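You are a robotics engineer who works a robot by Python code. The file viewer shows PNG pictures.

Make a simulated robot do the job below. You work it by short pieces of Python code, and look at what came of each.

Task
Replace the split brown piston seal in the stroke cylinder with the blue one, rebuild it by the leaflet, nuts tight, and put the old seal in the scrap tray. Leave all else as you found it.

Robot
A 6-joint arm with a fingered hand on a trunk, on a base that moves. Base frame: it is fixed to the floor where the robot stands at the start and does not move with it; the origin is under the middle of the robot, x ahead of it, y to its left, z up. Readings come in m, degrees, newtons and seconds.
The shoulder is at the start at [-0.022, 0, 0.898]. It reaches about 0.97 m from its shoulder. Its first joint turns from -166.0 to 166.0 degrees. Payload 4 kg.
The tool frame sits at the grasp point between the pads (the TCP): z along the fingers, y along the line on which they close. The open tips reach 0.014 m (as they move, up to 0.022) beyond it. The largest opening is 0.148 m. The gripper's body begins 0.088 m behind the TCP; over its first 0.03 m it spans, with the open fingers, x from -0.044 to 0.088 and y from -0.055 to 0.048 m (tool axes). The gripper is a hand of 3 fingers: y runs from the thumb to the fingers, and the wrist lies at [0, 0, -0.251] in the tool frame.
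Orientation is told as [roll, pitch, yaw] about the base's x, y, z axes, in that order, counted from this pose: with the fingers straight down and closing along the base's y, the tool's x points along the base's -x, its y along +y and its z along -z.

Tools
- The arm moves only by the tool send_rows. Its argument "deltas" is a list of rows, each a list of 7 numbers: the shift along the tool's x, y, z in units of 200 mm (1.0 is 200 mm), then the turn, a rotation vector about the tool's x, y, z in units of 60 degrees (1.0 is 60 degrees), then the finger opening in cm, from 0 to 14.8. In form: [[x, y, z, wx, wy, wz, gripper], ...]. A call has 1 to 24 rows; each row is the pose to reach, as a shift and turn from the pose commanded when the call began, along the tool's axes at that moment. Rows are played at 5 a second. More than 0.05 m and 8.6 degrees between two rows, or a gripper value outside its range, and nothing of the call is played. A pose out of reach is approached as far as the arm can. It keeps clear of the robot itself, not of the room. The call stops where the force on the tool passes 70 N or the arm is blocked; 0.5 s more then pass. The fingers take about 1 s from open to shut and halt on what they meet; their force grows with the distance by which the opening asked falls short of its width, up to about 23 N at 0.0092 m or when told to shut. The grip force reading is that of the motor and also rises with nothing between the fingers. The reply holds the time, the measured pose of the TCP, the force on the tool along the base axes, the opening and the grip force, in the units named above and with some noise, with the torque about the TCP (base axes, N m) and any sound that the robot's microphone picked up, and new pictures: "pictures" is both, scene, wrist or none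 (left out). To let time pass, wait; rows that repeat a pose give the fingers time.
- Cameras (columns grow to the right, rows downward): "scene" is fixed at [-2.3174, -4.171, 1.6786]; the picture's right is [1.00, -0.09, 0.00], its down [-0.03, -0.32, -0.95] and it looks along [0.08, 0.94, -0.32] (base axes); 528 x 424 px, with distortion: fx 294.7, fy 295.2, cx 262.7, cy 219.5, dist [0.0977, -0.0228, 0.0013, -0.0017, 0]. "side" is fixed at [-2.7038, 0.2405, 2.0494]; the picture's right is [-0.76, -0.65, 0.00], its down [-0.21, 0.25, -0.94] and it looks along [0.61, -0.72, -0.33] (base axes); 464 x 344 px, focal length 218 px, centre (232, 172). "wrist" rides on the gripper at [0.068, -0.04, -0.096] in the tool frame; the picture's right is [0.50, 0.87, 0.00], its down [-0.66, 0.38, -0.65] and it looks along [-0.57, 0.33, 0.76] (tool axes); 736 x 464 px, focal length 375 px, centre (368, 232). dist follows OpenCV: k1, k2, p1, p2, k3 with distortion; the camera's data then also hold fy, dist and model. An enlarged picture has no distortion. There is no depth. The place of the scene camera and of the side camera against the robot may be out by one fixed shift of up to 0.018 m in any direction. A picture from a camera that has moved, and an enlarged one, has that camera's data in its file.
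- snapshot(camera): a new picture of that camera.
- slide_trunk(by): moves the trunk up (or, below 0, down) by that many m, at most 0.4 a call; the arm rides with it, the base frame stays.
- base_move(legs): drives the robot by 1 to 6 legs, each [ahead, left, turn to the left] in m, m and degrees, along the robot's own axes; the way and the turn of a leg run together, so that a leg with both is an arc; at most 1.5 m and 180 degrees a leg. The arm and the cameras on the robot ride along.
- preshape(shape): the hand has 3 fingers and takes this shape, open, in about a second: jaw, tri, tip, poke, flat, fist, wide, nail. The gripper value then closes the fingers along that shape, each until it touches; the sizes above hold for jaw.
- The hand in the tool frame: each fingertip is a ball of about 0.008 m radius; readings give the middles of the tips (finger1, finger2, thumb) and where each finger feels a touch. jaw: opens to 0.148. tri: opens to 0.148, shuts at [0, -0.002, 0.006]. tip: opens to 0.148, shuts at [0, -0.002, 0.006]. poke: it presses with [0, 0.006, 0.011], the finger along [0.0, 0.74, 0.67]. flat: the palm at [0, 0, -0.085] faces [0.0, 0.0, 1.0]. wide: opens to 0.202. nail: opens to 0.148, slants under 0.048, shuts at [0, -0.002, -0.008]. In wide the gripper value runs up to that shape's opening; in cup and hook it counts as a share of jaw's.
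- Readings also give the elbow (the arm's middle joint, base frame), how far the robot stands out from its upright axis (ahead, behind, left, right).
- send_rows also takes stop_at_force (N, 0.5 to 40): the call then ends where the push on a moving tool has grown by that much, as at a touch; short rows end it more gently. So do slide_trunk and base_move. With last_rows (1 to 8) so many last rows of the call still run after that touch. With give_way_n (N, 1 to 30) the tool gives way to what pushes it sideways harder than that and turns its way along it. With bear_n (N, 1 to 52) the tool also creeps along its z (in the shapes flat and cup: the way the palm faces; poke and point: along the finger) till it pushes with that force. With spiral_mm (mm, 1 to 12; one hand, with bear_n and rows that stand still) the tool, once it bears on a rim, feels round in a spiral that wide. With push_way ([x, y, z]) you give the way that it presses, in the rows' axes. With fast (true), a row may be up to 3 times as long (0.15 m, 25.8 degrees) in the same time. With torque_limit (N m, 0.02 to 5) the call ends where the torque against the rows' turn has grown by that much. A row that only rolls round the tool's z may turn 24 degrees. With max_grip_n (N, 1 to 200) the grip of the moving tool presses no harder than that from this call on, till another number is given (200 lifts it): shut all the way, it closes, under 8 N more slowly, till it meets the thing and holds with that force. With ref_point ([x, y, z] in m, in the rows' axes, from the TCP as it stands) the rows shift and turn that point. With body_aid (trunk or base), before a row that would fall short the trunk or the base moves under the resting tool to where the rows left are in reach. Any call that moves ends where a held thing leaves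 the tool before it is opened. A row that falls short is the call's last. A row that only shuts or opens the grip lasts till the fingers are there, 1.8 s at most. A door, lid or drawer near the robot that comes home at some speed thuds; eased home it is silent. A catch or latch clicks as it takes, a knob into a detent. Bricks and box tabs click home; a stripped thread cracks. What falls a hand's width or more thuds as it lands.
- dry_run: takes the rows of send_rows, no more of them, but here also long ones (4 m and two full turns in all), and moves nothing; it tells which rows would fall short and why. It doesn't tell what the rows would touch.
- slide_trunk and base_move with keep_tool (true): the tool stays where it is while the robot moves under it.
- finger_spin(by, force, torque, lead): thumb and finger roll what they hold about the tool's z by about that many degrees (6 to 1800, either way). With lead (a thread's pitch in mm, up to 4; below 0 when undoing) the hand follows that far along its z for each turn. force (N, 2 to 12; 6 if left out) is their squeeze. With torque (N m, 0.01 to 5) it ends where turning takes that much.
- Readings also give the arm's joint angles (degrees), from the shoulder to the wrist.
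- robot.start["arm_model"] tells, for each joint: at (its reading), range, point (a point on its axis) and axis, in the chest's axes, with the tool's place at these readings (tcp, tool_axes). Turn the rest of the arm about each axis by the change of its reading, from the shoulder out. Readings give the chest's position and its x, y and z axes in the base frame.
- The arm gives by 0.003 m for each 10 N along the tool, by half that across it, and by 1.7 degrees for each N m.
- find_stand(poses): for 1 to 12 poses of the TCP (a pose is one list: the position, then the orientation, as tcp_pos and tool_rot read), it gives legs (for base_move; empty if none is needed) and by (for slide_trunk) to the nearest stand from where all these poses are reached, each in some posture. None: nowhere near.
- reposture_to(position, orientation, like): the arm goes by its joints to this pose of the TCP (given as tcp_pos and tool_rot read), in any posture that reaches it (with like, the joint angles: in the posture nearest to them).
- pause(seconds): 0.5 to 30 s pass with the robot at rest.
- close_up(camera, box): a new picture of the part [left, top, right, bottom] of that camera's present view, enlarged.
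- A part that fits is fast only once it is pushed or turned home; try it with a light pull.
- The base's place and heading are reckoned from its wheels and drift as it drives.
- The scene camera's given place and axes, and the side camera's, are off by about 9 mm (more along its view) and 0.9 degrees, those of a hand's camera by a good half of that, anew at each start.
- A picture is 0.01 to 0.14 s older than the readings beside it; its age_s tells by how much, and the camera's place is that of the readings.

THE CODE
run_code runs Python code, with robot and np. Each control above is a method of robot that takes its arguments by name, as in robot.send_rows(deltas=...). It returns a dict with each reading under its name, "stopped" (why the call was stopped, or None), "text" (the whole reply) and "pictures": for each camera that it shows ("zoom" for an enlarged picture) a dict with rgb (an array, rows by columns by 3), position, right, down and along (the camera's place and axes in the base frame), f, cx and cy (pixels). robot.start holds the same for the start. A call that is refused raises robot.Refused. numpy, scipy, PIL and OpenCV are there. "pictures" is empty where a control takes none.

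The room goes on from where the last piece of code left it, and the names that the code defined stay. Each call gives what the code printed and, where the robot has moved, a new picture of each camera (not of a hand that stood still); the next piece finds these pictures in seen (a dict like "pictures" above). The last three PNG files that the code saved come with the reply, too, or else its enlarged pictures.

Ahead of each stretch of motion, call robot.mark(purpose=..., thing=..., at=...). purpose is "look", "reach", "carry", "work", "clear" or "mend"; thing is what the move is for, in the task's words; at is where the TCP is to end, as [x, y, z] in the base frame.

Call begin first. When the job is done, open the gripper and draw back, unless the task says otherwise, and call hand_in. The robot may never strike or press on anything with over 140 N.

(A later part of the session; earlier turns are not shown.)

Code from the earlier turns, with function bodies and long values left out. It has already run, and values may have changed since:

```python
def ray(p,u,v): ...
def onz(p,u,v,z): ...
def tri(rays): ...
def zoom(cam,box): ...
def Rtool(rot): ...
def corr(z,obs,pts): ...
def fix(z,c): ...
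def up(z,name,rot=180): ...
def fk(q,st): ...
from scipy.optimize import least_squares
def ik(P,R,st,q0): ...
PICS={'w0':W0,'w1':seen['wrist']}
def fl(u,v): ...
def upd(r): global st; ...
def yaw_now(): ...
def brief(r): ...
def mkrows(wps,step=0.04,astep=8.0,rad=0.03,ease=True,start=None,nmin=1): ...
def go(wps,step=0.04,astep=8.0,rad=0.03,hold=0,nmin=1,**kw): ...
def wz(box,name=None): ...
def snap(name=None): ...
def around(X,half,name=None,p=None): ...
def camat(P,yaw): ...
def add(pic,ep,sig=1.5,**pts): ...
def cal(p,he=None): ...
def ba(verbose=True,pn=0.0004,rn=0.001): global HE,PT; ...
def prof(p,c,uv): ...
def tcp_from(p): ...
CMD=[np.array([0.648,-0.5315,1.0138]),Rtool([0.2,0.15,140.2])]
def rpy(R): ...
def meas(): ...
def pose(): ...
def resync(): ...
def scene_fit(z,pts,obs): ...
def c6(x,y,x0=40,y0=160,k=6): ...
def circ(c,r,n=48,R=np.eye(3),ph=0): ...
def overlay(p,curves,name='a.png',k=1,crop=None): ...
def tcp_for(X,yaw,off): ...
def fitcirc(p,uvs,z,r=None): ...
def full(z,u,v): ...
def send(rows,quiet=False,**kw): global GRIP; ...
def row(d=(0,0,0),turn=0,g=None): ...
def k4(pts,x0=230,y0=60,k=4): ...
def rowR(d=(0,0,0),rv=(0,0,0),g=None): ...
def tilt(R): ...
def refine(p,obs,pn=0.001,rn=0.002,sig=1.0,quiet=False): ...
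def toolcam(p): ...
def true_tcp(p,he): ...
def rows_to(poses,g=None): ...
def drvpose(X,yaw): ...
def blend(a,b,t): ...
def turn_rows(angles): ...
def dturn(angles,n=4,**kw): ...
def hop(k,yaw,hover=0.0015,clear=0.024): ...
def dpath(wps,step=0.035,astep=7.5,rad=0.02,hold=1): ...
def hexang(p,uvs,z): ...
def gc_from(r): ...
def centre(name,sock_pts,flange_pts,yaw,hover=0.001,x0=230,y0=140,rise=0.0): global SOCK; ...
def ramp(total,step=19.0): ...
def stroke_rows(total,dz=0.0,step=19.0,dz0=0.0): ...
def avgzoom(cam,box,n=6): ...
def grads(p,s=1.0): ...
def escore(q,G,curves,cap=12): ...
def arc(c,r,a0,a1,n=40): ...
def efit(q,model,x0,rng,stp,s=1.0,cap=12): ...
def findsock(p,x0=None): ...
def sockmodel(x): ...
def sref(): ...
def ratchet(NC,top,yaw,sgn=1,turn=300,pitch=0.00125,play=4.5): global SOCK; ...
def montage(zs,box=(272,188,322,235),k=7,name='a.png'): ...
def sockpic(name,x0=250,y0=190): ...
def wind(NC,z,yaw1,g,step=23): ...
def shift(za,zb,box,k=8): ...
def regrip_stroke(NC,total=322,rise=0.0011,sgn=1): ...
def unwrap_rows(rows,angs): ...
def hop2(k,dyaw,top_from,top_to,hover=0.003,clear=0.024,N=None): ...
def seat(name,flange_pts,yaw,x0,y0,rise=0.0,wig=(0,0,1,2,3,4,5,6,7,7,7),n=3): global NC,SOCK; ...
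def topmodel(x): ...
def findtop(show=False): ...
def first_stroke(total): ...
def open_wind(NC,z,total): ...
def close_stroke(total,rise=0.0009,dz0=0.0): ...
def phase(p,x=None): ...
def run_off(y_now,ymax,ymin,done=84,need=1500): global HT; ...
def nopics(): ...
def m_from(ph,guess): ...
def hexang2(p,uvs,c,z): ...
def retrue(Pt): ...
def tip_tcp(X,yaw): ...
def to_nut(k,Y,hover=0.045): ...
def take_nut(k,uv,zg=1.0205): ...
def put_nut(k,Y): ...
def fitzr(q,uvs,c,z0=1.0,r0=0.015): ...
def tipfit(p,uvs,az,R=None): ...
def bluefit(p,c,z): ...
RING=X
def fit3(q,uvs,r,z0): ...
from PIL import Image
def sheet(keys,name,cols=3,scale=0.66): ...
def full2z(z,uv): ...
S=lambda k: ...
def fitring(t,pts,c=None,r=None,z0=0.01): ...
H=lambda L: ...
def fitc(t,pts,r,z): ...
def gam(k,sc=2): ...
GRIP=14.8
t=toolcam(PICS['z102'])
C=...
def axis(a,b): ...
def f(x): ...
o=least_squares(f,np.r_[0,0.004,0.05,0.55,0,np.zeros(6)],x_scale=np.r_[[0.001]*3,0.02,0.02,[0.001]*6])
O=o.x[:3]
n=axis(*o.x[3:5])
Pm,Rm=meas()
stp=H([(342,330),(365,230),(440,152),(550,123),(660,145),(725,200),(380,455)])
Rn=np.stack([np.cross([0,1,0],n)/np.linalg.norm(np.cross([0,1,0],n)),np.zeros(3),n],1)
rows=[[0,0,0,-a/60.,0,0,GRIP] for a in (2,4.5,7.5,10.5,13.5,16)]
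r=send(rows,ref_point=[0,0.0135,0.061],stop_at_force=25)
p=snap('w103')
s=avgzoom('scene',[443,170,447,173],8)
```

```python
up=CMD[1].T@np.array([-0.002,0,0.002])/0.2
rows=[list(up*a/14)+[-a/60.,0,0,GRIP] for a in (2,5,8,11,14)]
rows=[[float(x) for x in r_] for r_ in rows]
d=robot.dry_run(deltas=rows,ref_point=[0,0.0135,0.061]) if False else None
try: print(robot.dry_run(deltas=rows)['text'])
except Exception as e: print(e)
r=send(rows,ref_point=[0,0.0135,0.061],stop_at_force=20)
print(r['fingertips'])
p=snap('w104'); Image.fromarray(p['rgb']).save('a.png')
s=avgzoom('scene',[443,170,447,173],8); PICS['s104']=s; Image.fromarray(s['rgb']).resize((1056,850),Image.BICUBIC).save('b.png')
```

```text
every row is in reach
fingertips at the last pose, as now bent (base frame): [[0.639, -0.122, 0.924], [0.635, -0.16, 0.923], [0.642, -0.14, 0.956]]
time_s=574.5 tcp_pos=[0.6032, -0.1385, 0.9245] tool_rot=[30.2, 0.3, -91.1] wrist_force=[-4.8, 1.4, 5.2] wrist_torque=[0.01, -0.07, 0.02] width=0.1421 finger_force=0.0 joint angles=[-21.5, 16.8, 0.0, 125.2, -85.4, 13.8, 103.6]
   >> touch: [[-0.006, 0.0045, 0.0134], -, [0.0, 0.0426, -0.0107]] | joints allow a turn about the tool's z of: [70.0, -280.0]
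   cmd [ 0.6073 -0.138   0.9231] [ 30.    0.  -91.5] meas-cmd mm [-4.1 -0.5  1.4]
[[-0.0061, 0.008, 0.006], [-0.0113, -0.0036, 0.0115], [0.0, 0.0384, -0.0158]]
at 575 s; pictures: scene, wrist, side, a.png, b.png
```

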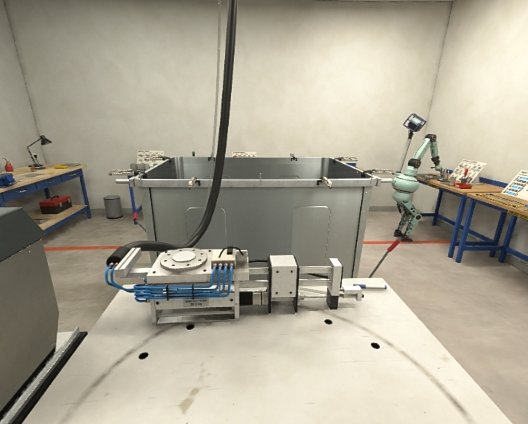

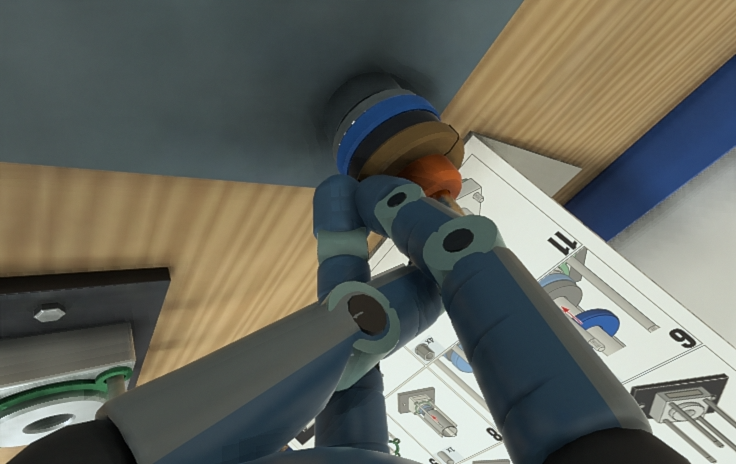

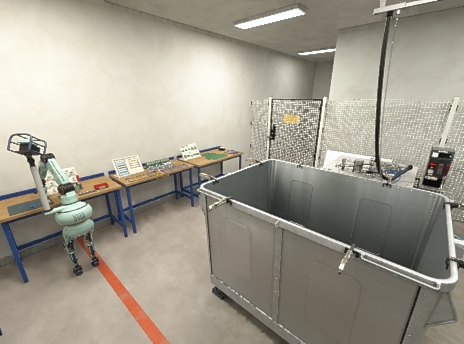

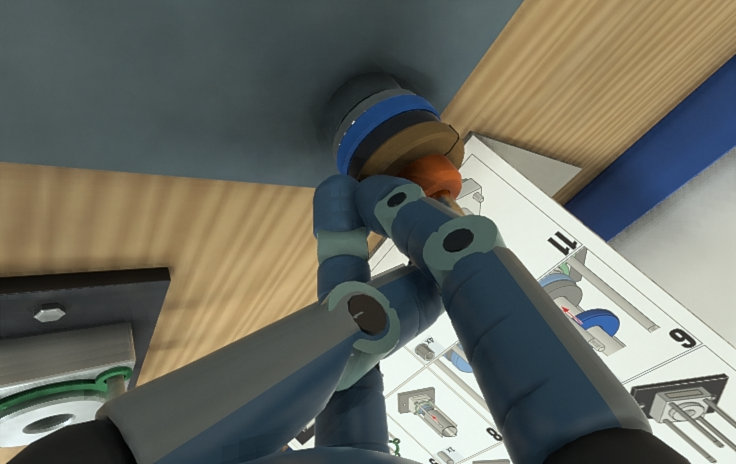

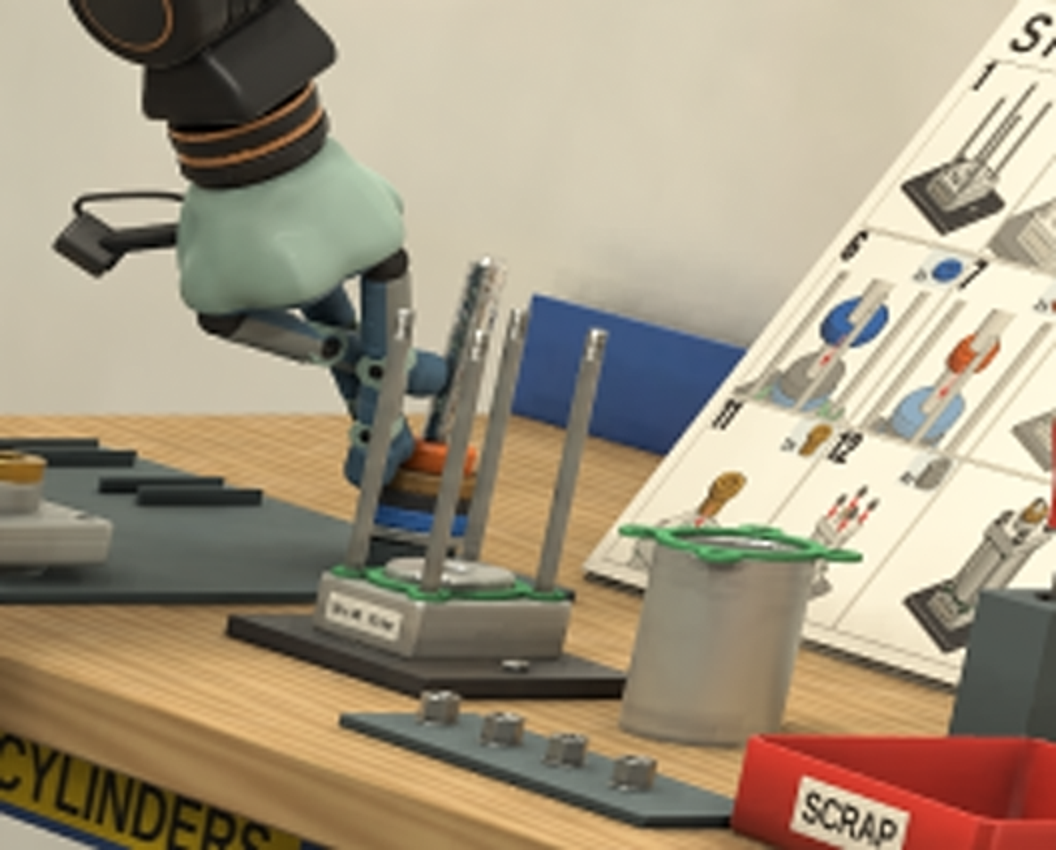

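```python
robot.mark(purpose='clear',thing='piston rod in its stand',at=[0.56,-0.139,0.97])
P=CMD[0].copy()
r=go([(P+[-0.006,0,0.002],[30,0,-91.5]),(P+[-0.03,0,0.012],[28,0,-91.5]),((0.56,-0.139,0.975),[0,0,-91.5])],step=0.012,astep=5,rad=0.004)
print(r['fingertips'])
p=snap('w105'); Image.fromarray(p['rgb']).save('a.png')
s=avgzoom('scene',[443,170,447,173],8); PICS['s105']=s; Image.fromarray(s['rgb']).resize((1056,850),Image.BICUBIC).save('b.png')
```

```text
time_s=577.0 tcp_pos=[0.5584, -0.1411, 0.9742] tool_rot=[-0.1, 0.1, -91.4] wrist_force=[-0.5, 0.4, 0.5] wrist_torque=[0.03, -0.04, 0.0] width=0.0001 finger_force=0.0 joint angles=[-17.8, 15.8, 0.0, 107.3, -3.3, 48.6, 21.4]
   >> joints allow a turn about the tool's z of: [150.0, -190.0]
   cmd [ 0.56  -0.139  0.975] [  0.    0.  -91.5] meas-cmd mm [-1.6 -2.1 -0.8]
[[0.0132, 0.0124, 0.0148], [-0.0151, 0.008, 0.0149], [-0.0002, 0.0344, -0.0113]]
at 577 s; pictures: scene, wrist, side, a.png, b.png
```

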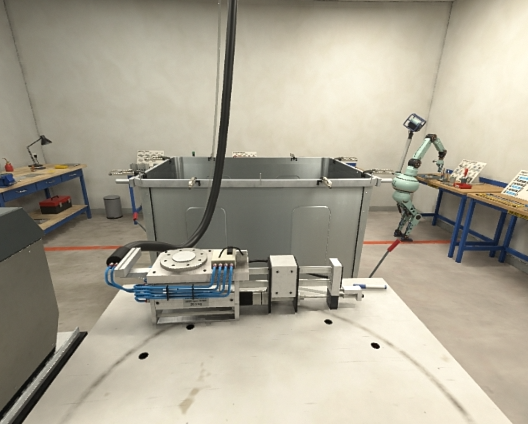

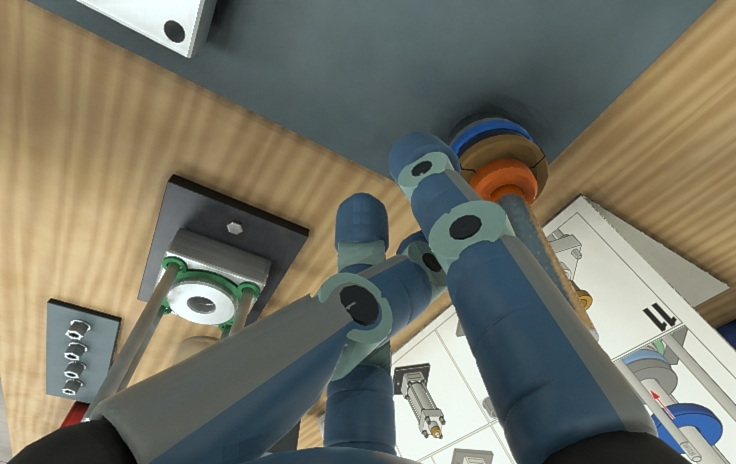

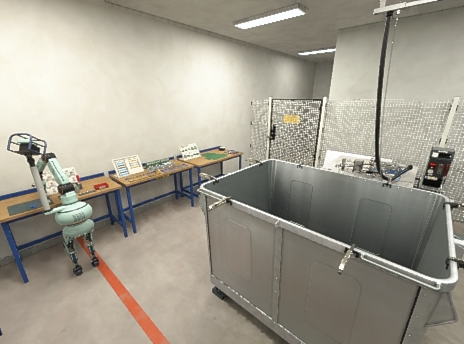

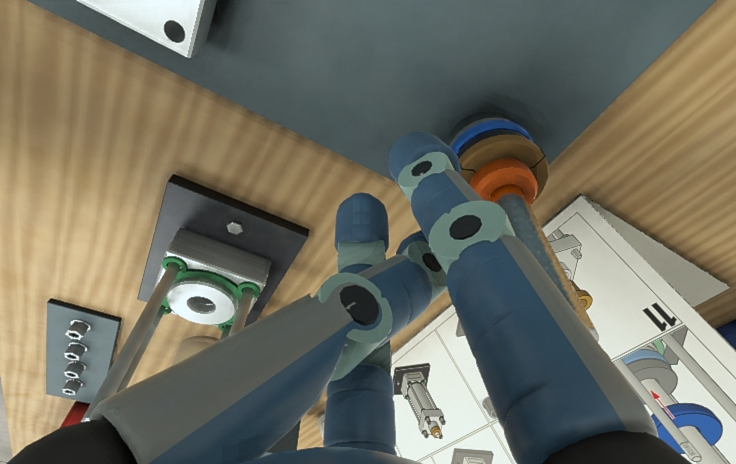

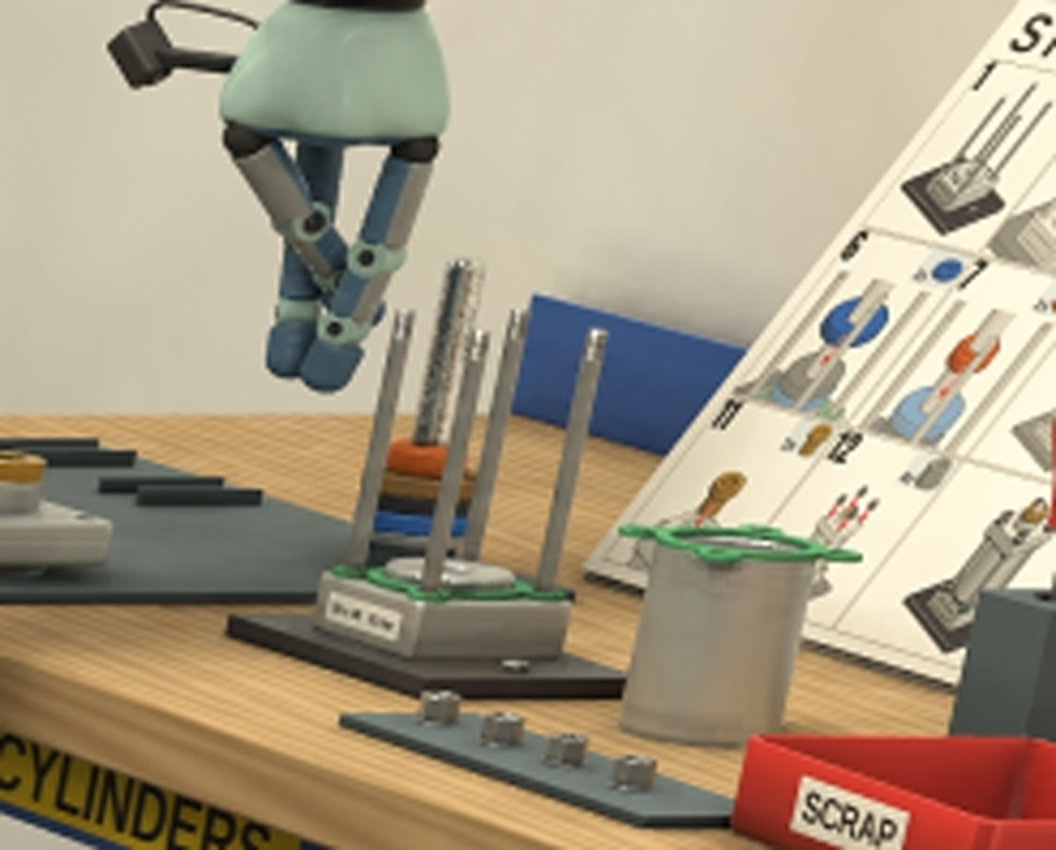

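```python
def avgw(box,n=6,name=None):
    zs=[wz(box) for i in range(n)]; z=dict(zs[0]); z['rgb']=np.mean([q['rgb'] for q in zs],0).astype(np.uint8)
    if name: PICS[name]=z
    return z
z=avgw([445,110,560,200],8,'z105'); Image.fromarray(gam('z105')).save('a.png')
Image.fromarray(gam('z61')).save('b.png')
```

```text
at 577 s; pictures: a.png, b.png
```

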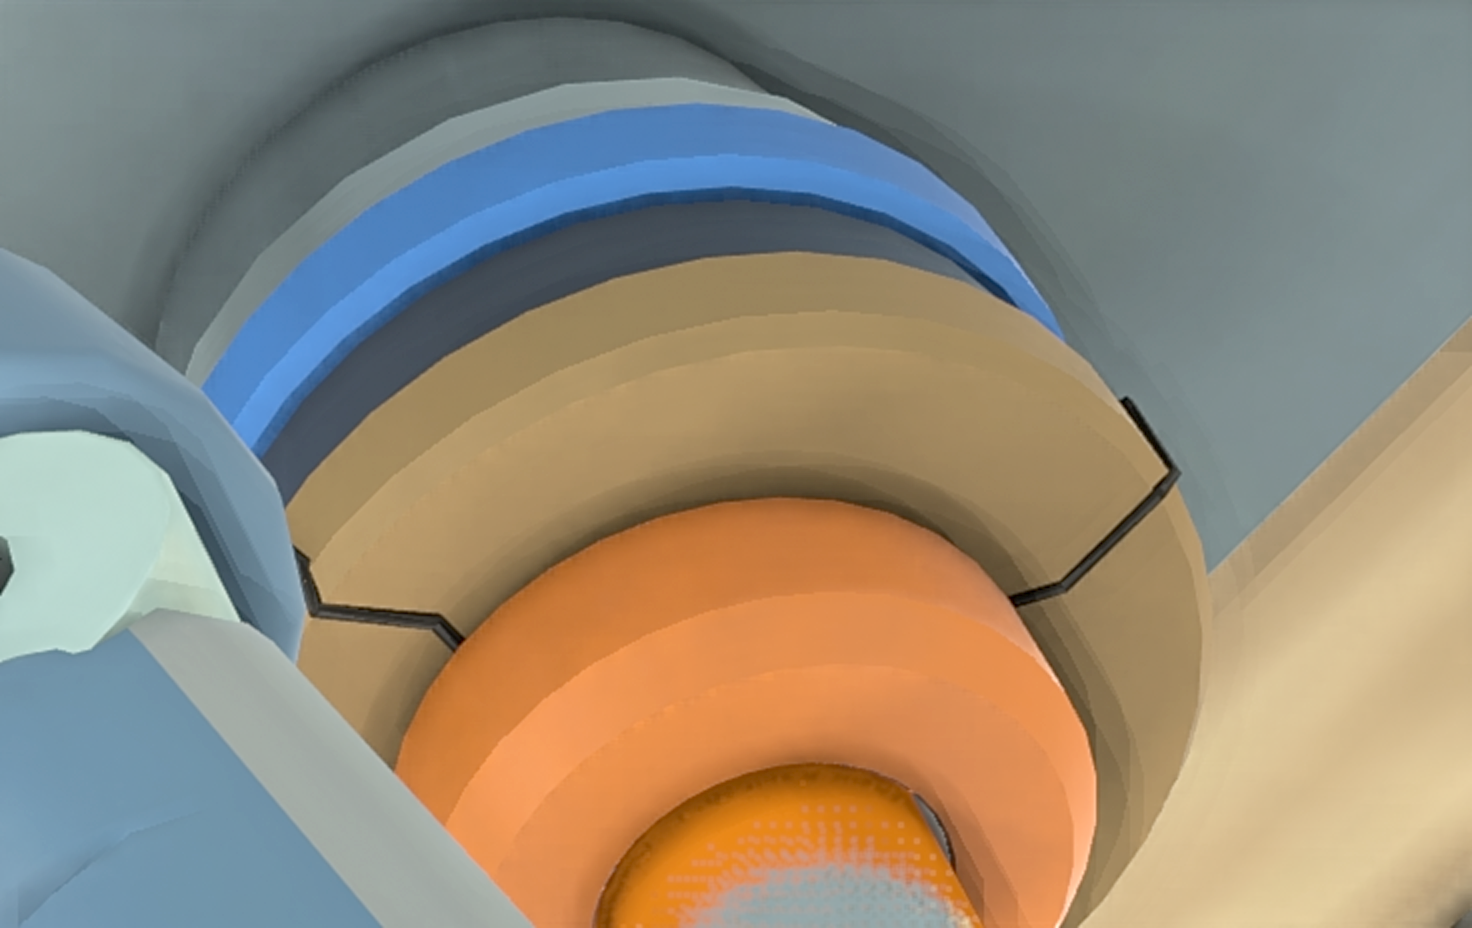

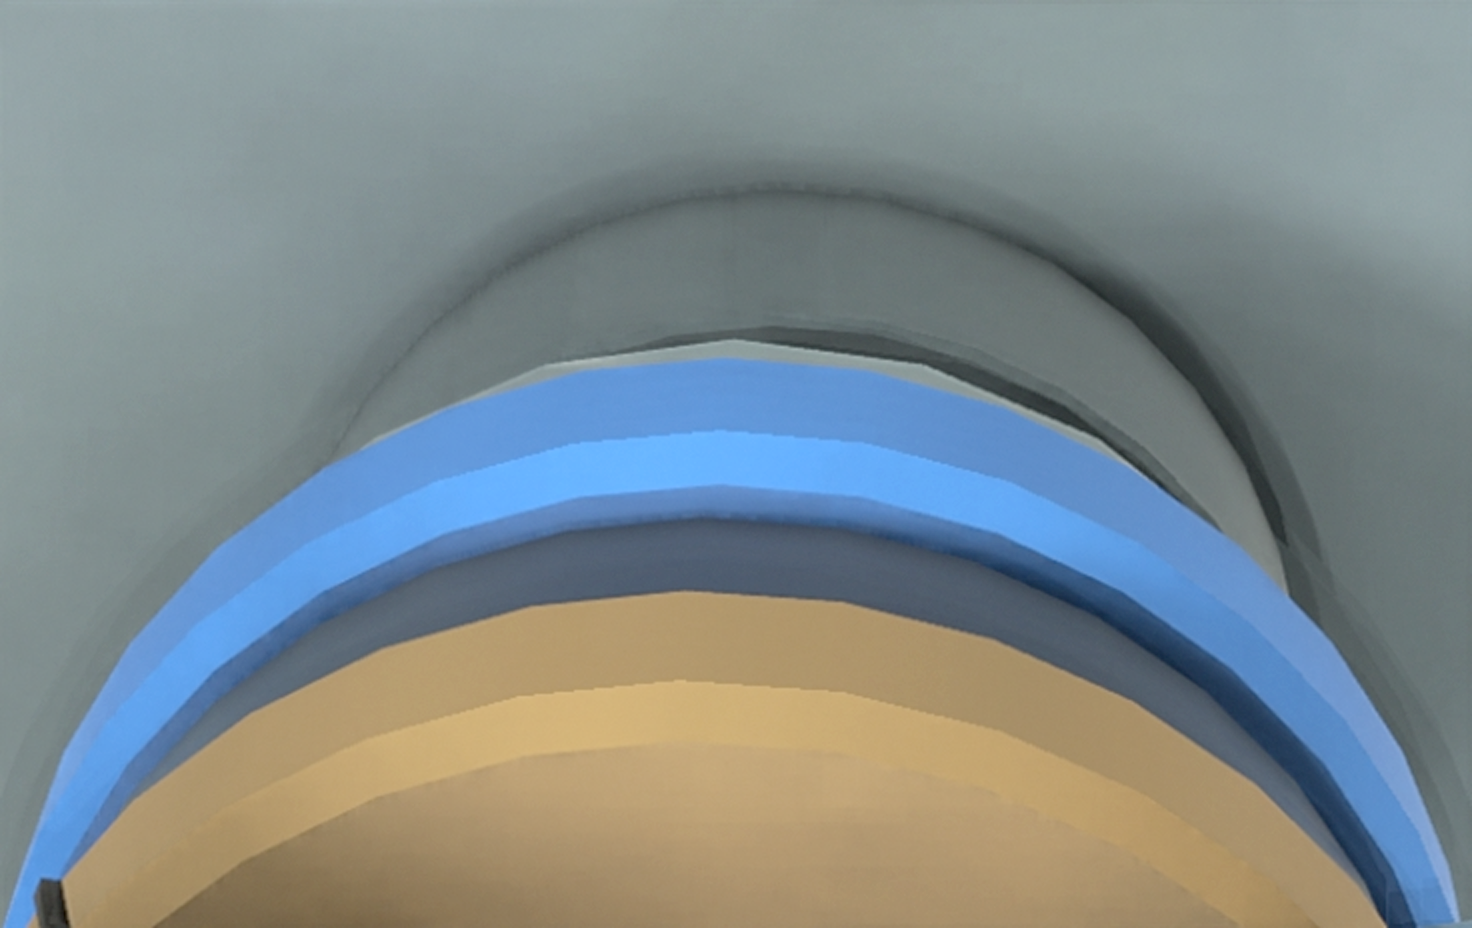

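```python
def angs(p,groups,z0,c0):
    t=toolcam(p)
    # common axis centre with known radii; heights relative to the flange bottom
    def X(x,k):
        pts,r,s=groups[k]; return np.array([onz(t,*uv,x[2]-s) for uv in H(pts)])[:,:2]-x[:2]-x[3:5]*s
    def f(x): return np.r_[np.concatenate([np.linalg.norm(X(x,k),axis=1)-groups[k][1] for k in groups])*1000,x[3:5]*10]
    o=least_squares(f,[*c0,z0,0,0],x_scale=[0.001]*3+[0.01]*2); print(o.x.round(4),np.abs(o.fun).max().round(2))
    for k in groups:
        d=X(o.x,k); a=np.degrees(np.arctan2(d[:,1],d[:,0])); print(k,a.round(1))
angs(PICS['z61'],{'fl':([(378,437),(548,364),(735,338),(927,364),(1098,440)],0.0229,0),
 'blue':([(215,549),(320,468),(447,406),(583,370),(728,357),(872,372),(1008,406),(1130,466),(1240,545)],0.0243,0.0061),
 'brown':([(133,800),(248,712),(383,647),(530,606),(688,589),(845,601),(998,638),(1137,700),(1255,783)],0.0243,0.0228)},0.046,(0,0))
angs(PICS['z105'],{'fl':([(445,122),(557,85),(680,77),(785,98)],0.0229,0),
 'blue':([(352,222),(430,170),(520,131),(615,110),(705,103),(790,112),(868,135)],0.0243,0.0061),
 'brown':([(365,418),(440,357),(520,313),(610,280),(710,256),(800,251),(895,262),(985,292)],0.0243,0.0228)},0.098,(0,0.078))
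```

```text
[ 0.0008 -0.0024  0.0463 -0.0161 -0.0084] 0.2
fl [-58.6 -44.  -29.5 -14.7  -0.2]
blue [-68.9 -59.3 -49.2 -39.5 -29.5 -19.6  -9.9  -0.4   9.3]
brown [-69.9 -60.1 -50.3 -40.6 -30.6 -20.8 -10.9  -1.1   8.5]
[0.0024 0.0799 0.0998 0.0026 0.0073] 0.16
fl [-57.7 -42.9 -26.8 -11.8]
blue [-72.9 -62.  -50.7 -39.3 -28.4 -17.7  -7. ]
brown [-80.7 -69.9 -60.  -49.6 -38.4 -28.3 -17.   -5.1]
at 577 s; pictures: none, as the robot has not moved
```

```python
robot.mark(purpose='reach',thing='orange bumper',at=[0.638,-0.1388,0.923])
r=upd(robot.preshape(shape='tip')); GRIP=14.8
r=go([((0.565,-0.139,1.05),-91.5,9.0),((0.638,-0.1388,1.05),-91.5,6.0),((0.638,-0.1388,0.936),-91.5,4.2)],step=0.03,rad=0.02,hold=4)
print(r['fingertips'])
p=snap('w106'); 
z=avgw([260,40,470,210],3,'z106')
t=toolcam(z)
def rod_in_tool(z,zs=None):
    """axis of the stack in the tool frame from the brown/orange silhouettes"""
    pass
overlay(t,[circ([-0.0004,-0.0007,0.0285],0.0243),circ([-0.0004,-0.0007,0.0178],0.016)],'a.png',k=2)
```

```text
time_s=581.0 tcp_pos=[0.6358, -0.14, 0.936] tool_rot=[0.0, 0.1, -91.4] wrist_force=[0.6, 0.1, 0.5] wrist_torque=[-0.02, 0.02, -0.02] width=0.0417 finger_force=0.0 joint angles=[-15.2, 28.4, 0.0, 92.5, -2.8, 50.6, 18.3]
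   >> mean force: [0.04, 0.01, -0.02] | joints allow a turn about the tool's z of: [150.0, -190.0]
   cmd [ 0.638  -0.1388  0.936 ] [  0.    0.  -91.5] meas-cmd mm [-2.2 -1.2 -0. ]
[[0.0235, 0.0139, 0.0059], [-0.0252, 0.0151, 0.0058], [0.0, -0.0286, 0.0061]]
at 581 s; pictures: scene, wrist, side, a.png
```

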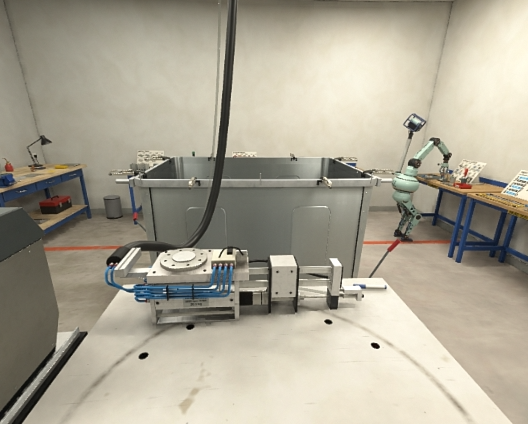

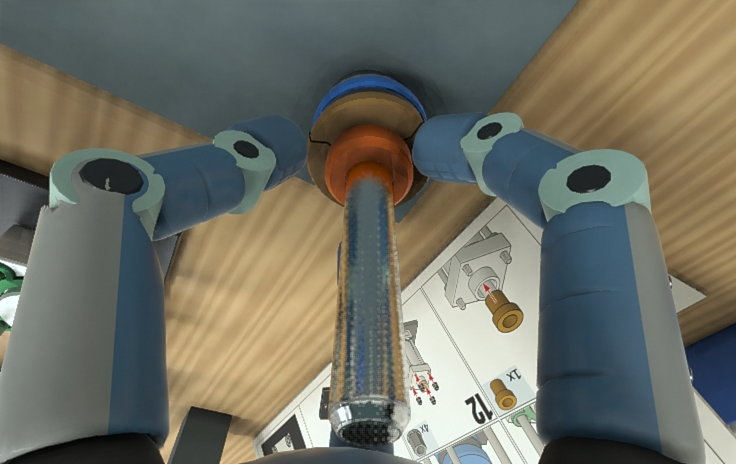

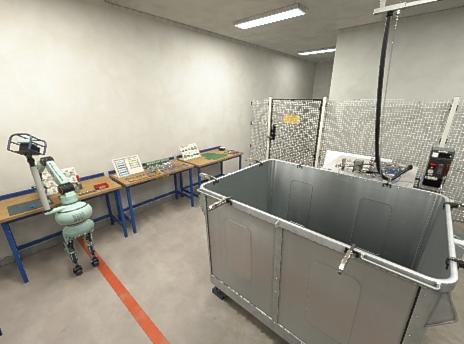

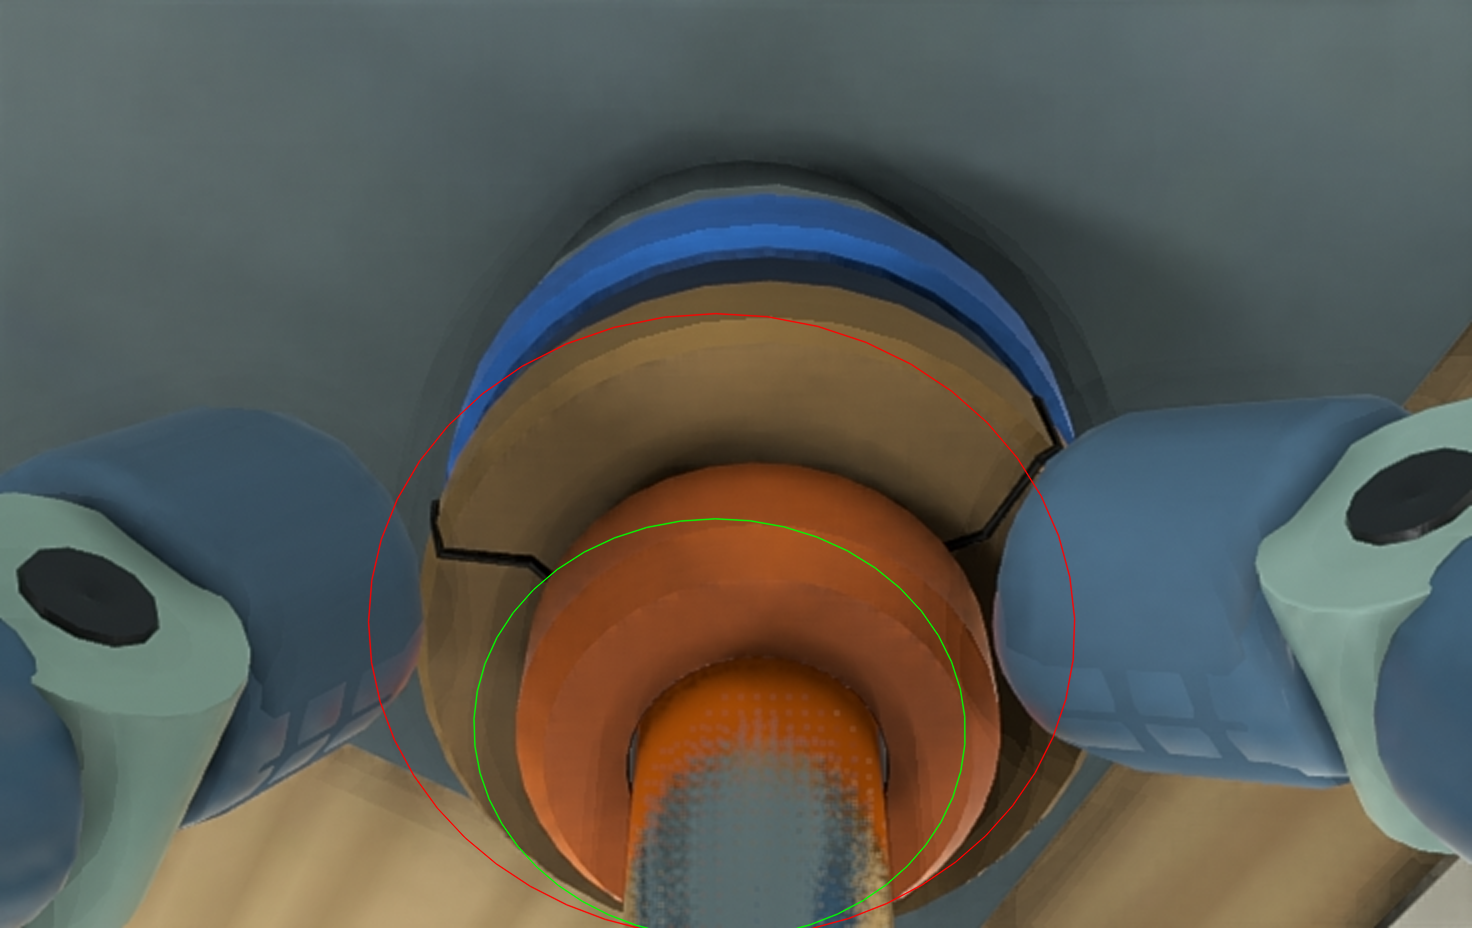

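```python
RS=np.array([0.6403,-0.1376])
r=go([((*RS,0.932),-91.5,3.9),((*RS,0.926),-91.5,3.5),((*RS,0.925),-91.5,3.1)],step=0.003,rad=0.001,hold=2,max_grip_n=200)
print(r['fingertips'])
robot.mark(purpose='work',thing='pry the orange bumper off the rod',at=[*RS,0.921])
r=send([row(g=3.1)]*6,bear_n=18)
print(r['fingertips'])
p=snap('w107'); z=avgw([260,40,470,210],2,'z107'); Image.fromarray(gam('z107')).save('a.png')
```

```text
time_s=583.2 tcp_pos=[0.6381, -0.1387, 0.9241] tool_rot=[0.0, 0.1, -91.4] wrist_force=[0.5, -0.5, 3.8] wrist_torque=[-0.02, 0.0, 0.01] width=0.032 finger_force=3.7 joint angles=[-15.2, 29.7, 0.0, 92.0, -2.8, 49.8, 18.3]
   >> mean force: [-0.43, -1.18, 2.21] | touch: [[0.013, 0.0066, 0.0054], [-0.0134, 0.009, 0.0058], [0.0005, -0.0185, 0.0061]] | joints allow a turn about the tool's z of: [150.0, -190.0]
   cmd [ 0.6403 -0.1376  0.925 ] [  0.    0.  -91.5] meas-cmd mm [-2.2 -1.1 -0.9]
[[0.0188, 0.0101, 0.0041], [-0.0197, 0.0104, 0.0058], [-0.0002, -0.0215, 0.0054]]
time_s=584.5 tcp_pos=[0.6385, -0.1386, 0.9242] tool_rot=[0.0, 0.1, -91.3] wrist_force=[-0.2, -0.9, 17.7] wrist_torque=[-0.05, 0.12, -0.04] width=0.0343 finger_force=9.1 joint angles=[-15.1, 29.9, 0.0, 92.0, -2.9, 49.5, 18.4]
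   >> mean force: [-0.44, -0.27, 14.63] | touch: [[0.015, 0.0076, 0.0071], [-0.014, 0.0089, 0.0088], [-0.0011, -0.0234, 0.0119]] | joints allow a turn about the tool's z of: [150.0, -190.0]
   cmd [ 0.6403 -0.1376  0.9184] [  0.    0.  -91.5] meas-cmd mm [-1.8 -1.   5.8]
[[0.0188, 0.0101, 0.0041], [-0.0179, 0.011, 0.0037], [-0.0004, -0.0231, 0.0045]]
at 585 s; pictures: scene, wrist, side, a.png
```

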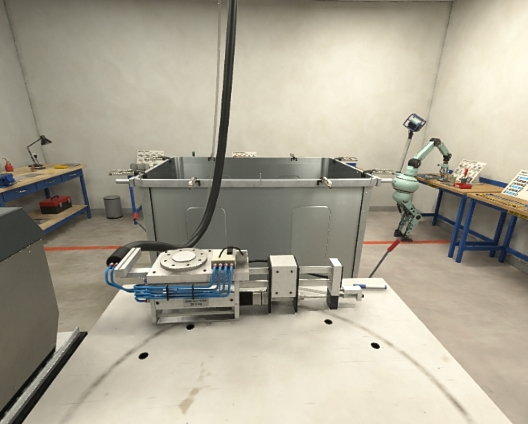

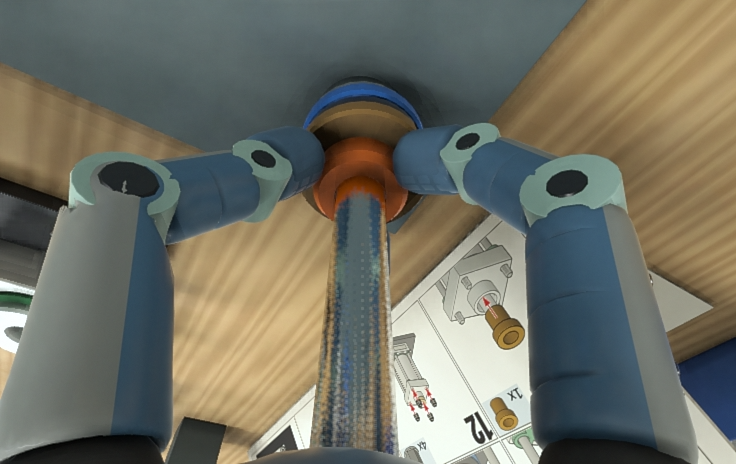

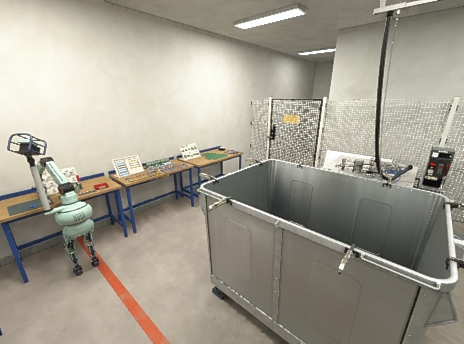

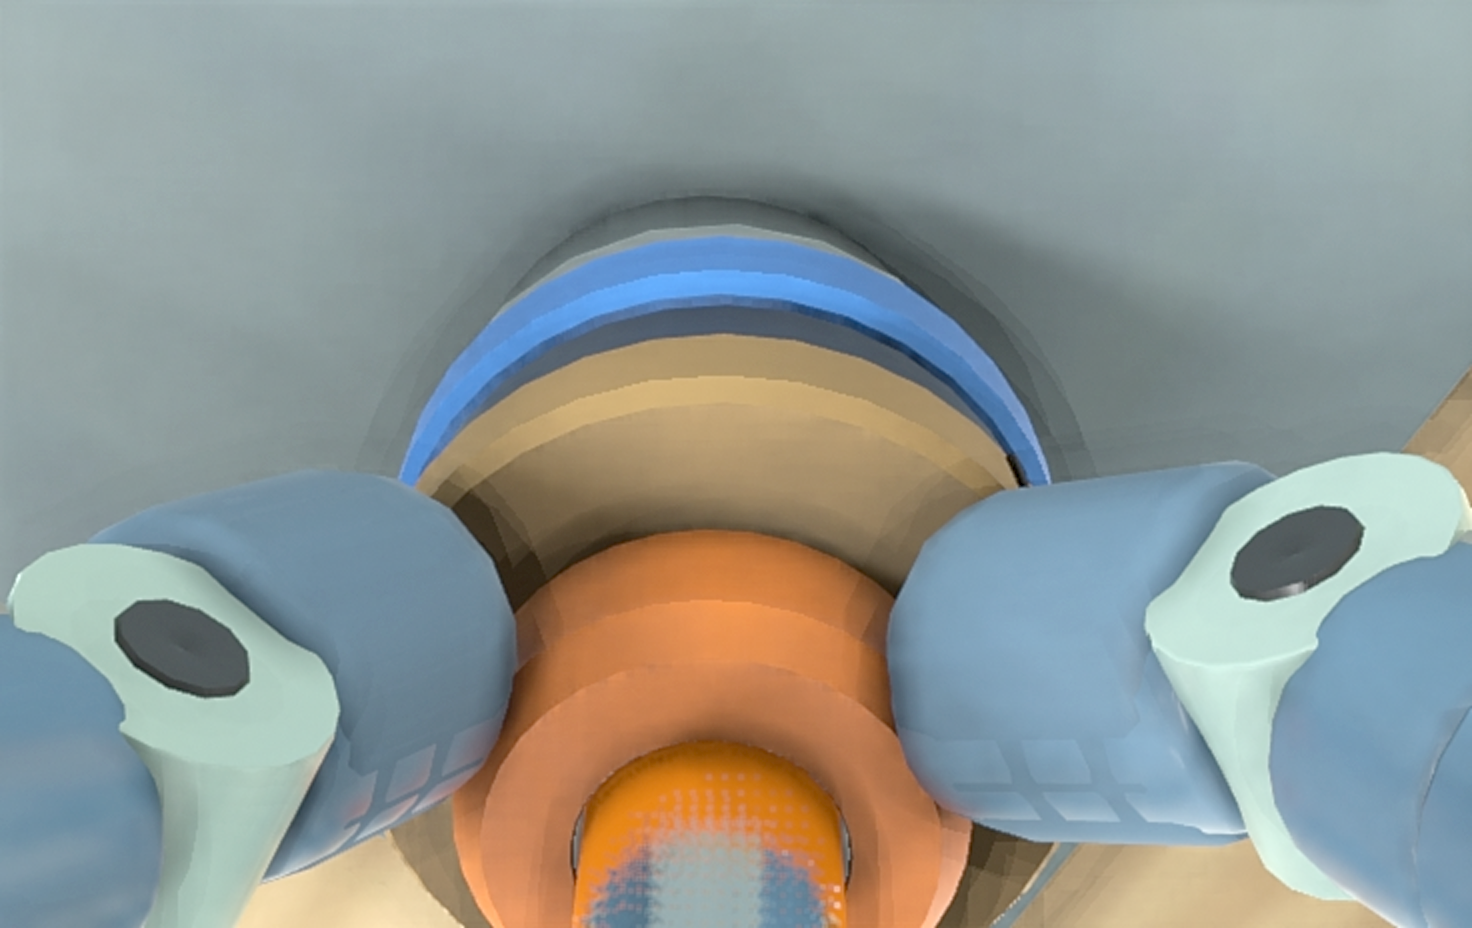

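```python
r=send([row(g=2.0)]*2,bear_n=15)
print(r['fingertips'])
rows=[[0,0,0,-a/60.,0,0,2.0] for a in (2,4,6,8,8,8)]
r=send(rows,bear_n=14,ref_point=[0,-0.023,0.013])
print(r['fingertips'])
p=snap('w108'); z=avgw([260,40,470,210],2,'z108'); Image.fromarray(gam('z108')).save('a.png')
s=avgzoom('scene',[443,170,447,173],8); PICS['s108']=s; Image.fromarray(s['rgb']).resize((1056,850),Image.BICUBIC).save('b.png')
```

```text
time_s=585.1 tcp_pos=[0.6382, -0.1386, 0.9238] tool_rot=[-0.3, 0.2, -91.3] wrist_force=[-0.8, -0.1, 13.6] wrist_torque=[-0.05, 0.22, -0.03] width=0.0345 finger_force=22.8 joint angles=[-15.1, 30.0, 0.0, 91.9, -2.7, 49.8, 18.3]
   >> mean force: [-0.78, -0.37, 15.75] | touch: [[0.013, 0.008, 0.0034], [-0.0121, 0.0091, 0.0049], [-0.0011, -0.023, 0.0123]] | joints allow a turn about the tool's z of: [150.0, -190.0]
   cmd [ 0.6403 -0.1376  0.9193] [  0.    0.  -91.5] meas-cmd mm [-2.1 -1.   4.5]
[[0.0175, 0.0099, 0.0036], [-0.0175, 0.0103, 0.0026], [-0.0003, -0.0225, 0.0046]]
time_s=586.7 tcp_pos=[0.6338, -0.1404, 0.9255] tool_rot=[6.8, -0.1, -91.6] wrist_force=[-6.2, -0.8, 12.9] wrist_torque=[0.0, 0.71, -0.02] width=0.0345 finger_force=23.0 joint angles=[-16.3, 26.1, 0.0, 99.5, -7.2, 39.8, 23.1]
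   >> mean force: [-5.56, -1.2, 13.52] | touch: [[0.013, 0.0093, 0.0043], [-0.013, 0.0094, 0.0043], [-0.0006, -0.0227, 0.0117]] | joints allow a turn about the tool's z of: [150.0, -190.0]
   cmd [ 0.6383 -0.1375  0.9212] [  8.    0.  -91.5] meas-cmd mm [-4.5 -2.9  4.3]
[[0.0174, 0.012, 0.0042], [-0.0168, 0.0107, 0.0035], [0.0001, -0.0204, 0.0045]]
at 587 s; pictures: scene, wrist, side, a.png, b.png
```

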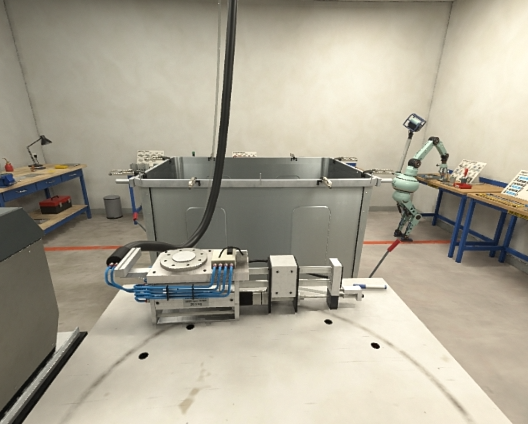

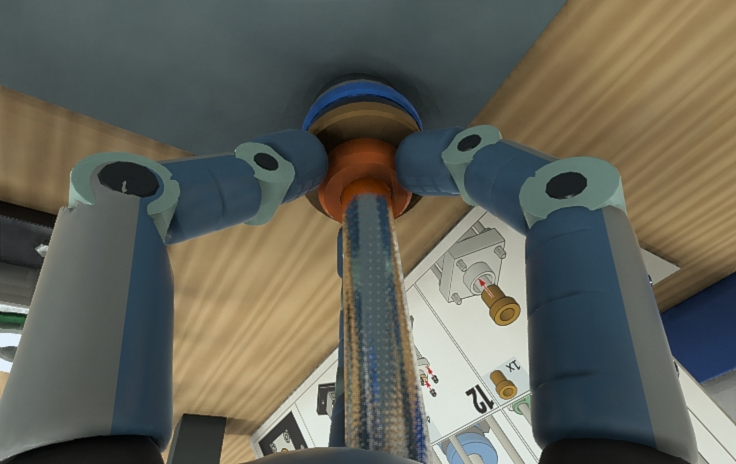

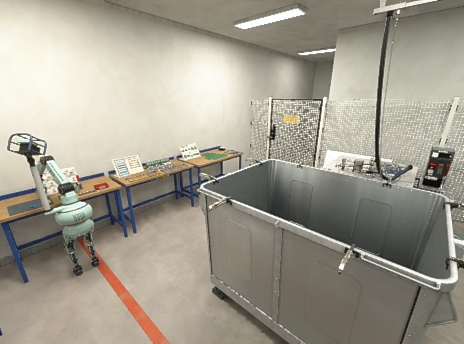

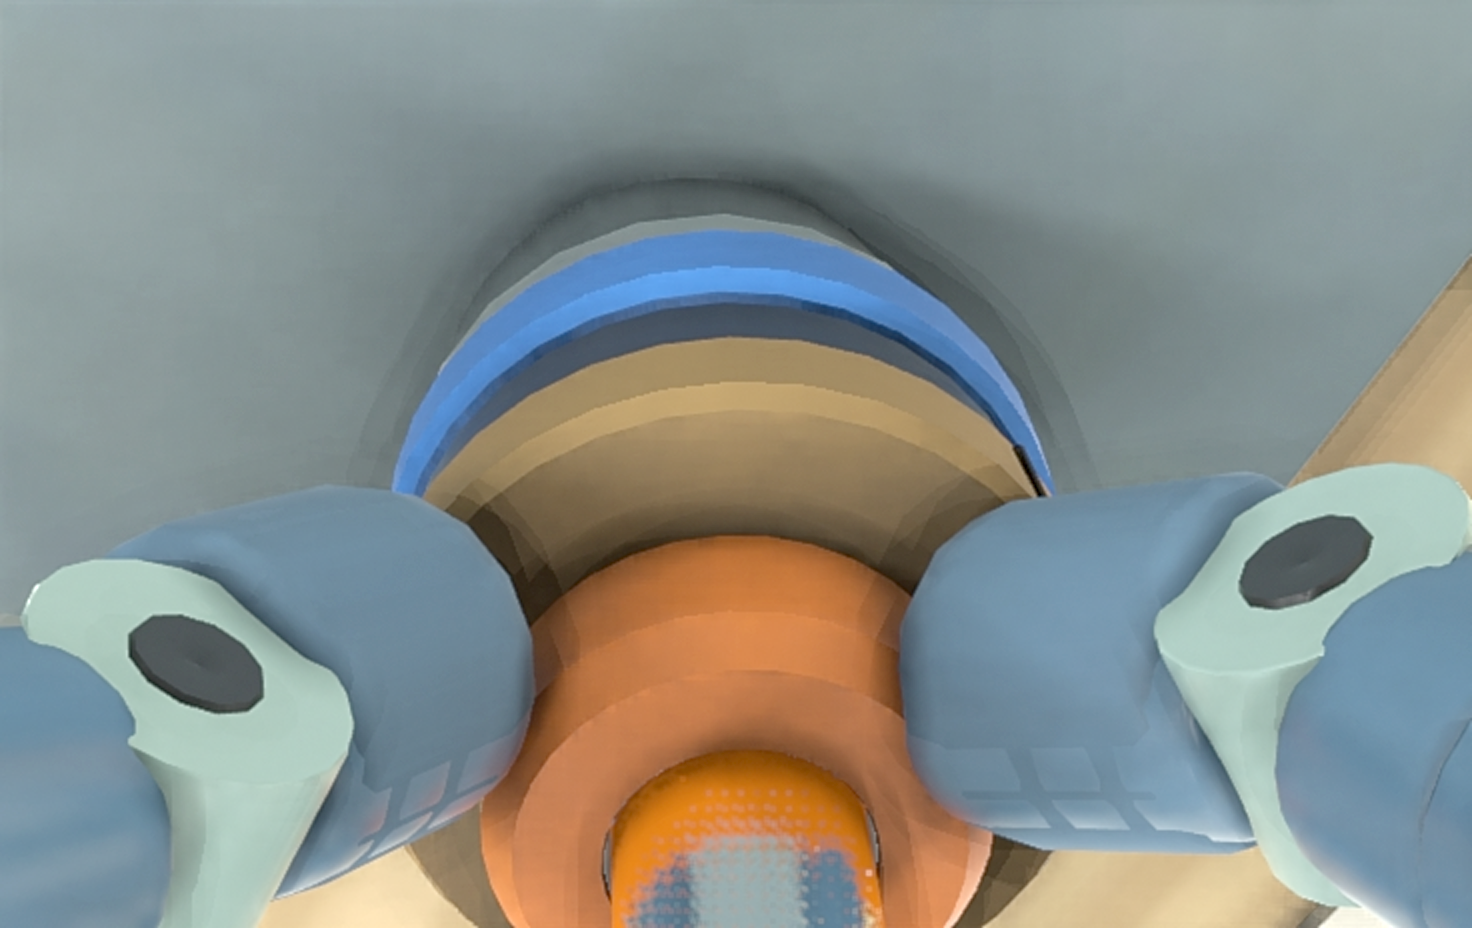

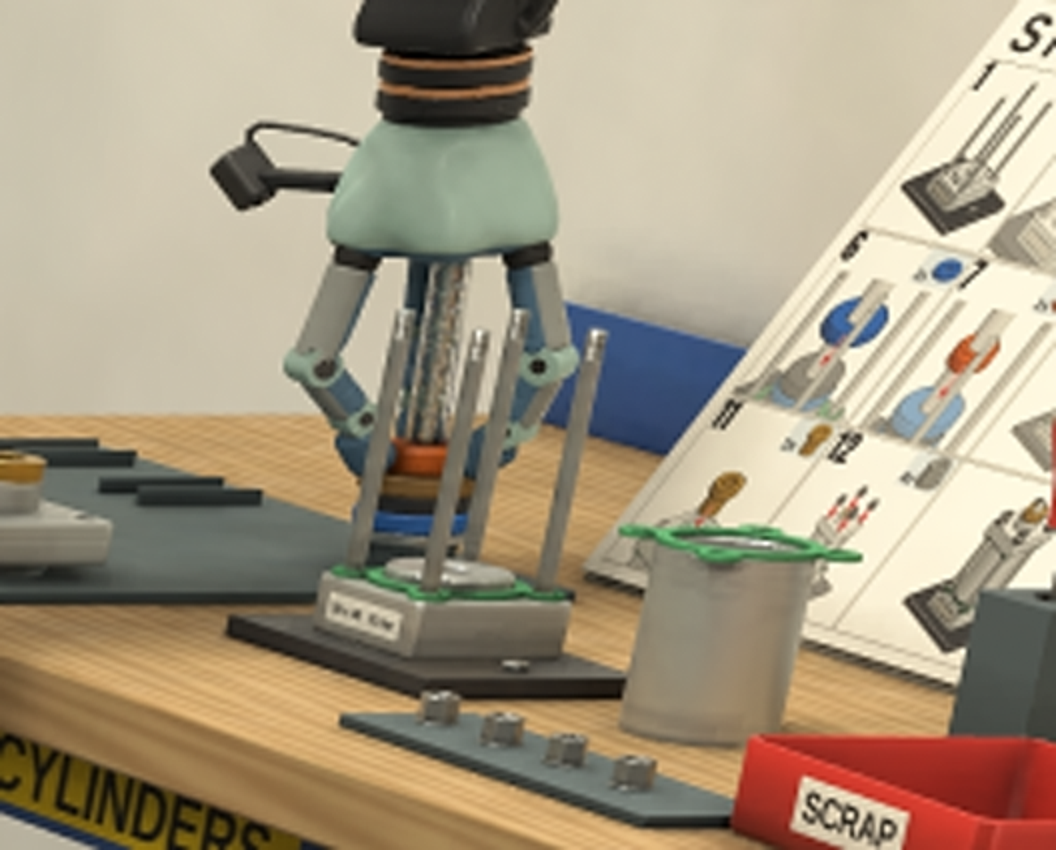

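```python
sh=CMD[1].T@np.array([0.003,0,0])/0.2
rows=[[float(x) for x in sh*min(1,a/6)]+[-a/60.,0,0,2.0] for a in (2,4,6,6,6)]
r=send(rows,bear_n=16,ref_point=[0,-0.023,0.013])
print(r['fingertips'])
p=snap('w109'); z=avgw([260,40,470,210],2,'z109'); Image.fromarray(gam('z109')).save('a.png')
s=avgzoom('scene',[443,170,447,173],8); PICS['s109']=s; Image.fromarray(s['rgb']).crop((150,150,300,300)).resize((900,900),Image.BICUBIC).save('b.png')
```

```text
time_s=588.1 tcp_pos=[0.6339, -0.1399, 0.9275] tool_rot=[11.9, 0.1, -91.7] wrist_force=[-1.4, -0.6, 5.0] wrist_torque=[-0.02, 0.13, -0.01] width=0.0315 finger_force=4.9 joint angles=[-17.0, 23.6, 0.0, 104.3, -11.4, 32.8, 27.4]
   >> mean force: [-8.94, -1.65, 16.17] | touch: [[0.0135, 0.0076, 0.0087], [-0.0126, 0.0078, 0.0079], [-0.0007, -0.0237, 0.0122]] | joints allow a turn about the tool's z of: [140.0, -200.0] | stopped in row 5: the held thing left the tool; the commanded pose is now the measured one
   STOPPED stopped in row 5: the held thing left the tool; the commanded pose is now the measured one
   cmd [ 0.6391 -0.1375  0.9255] [ 11.9   0.  -91.5] meas-cmd mm [-5.2 -2.4  2. ]
[[0.0177, 0.0119, 0.0055], [-0.0165, 0.0102, 0.006], [0.0001, -0.0221, 0.0045]]
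at 589 s; pictures: scene, wrist, side, a.png, b.png
```

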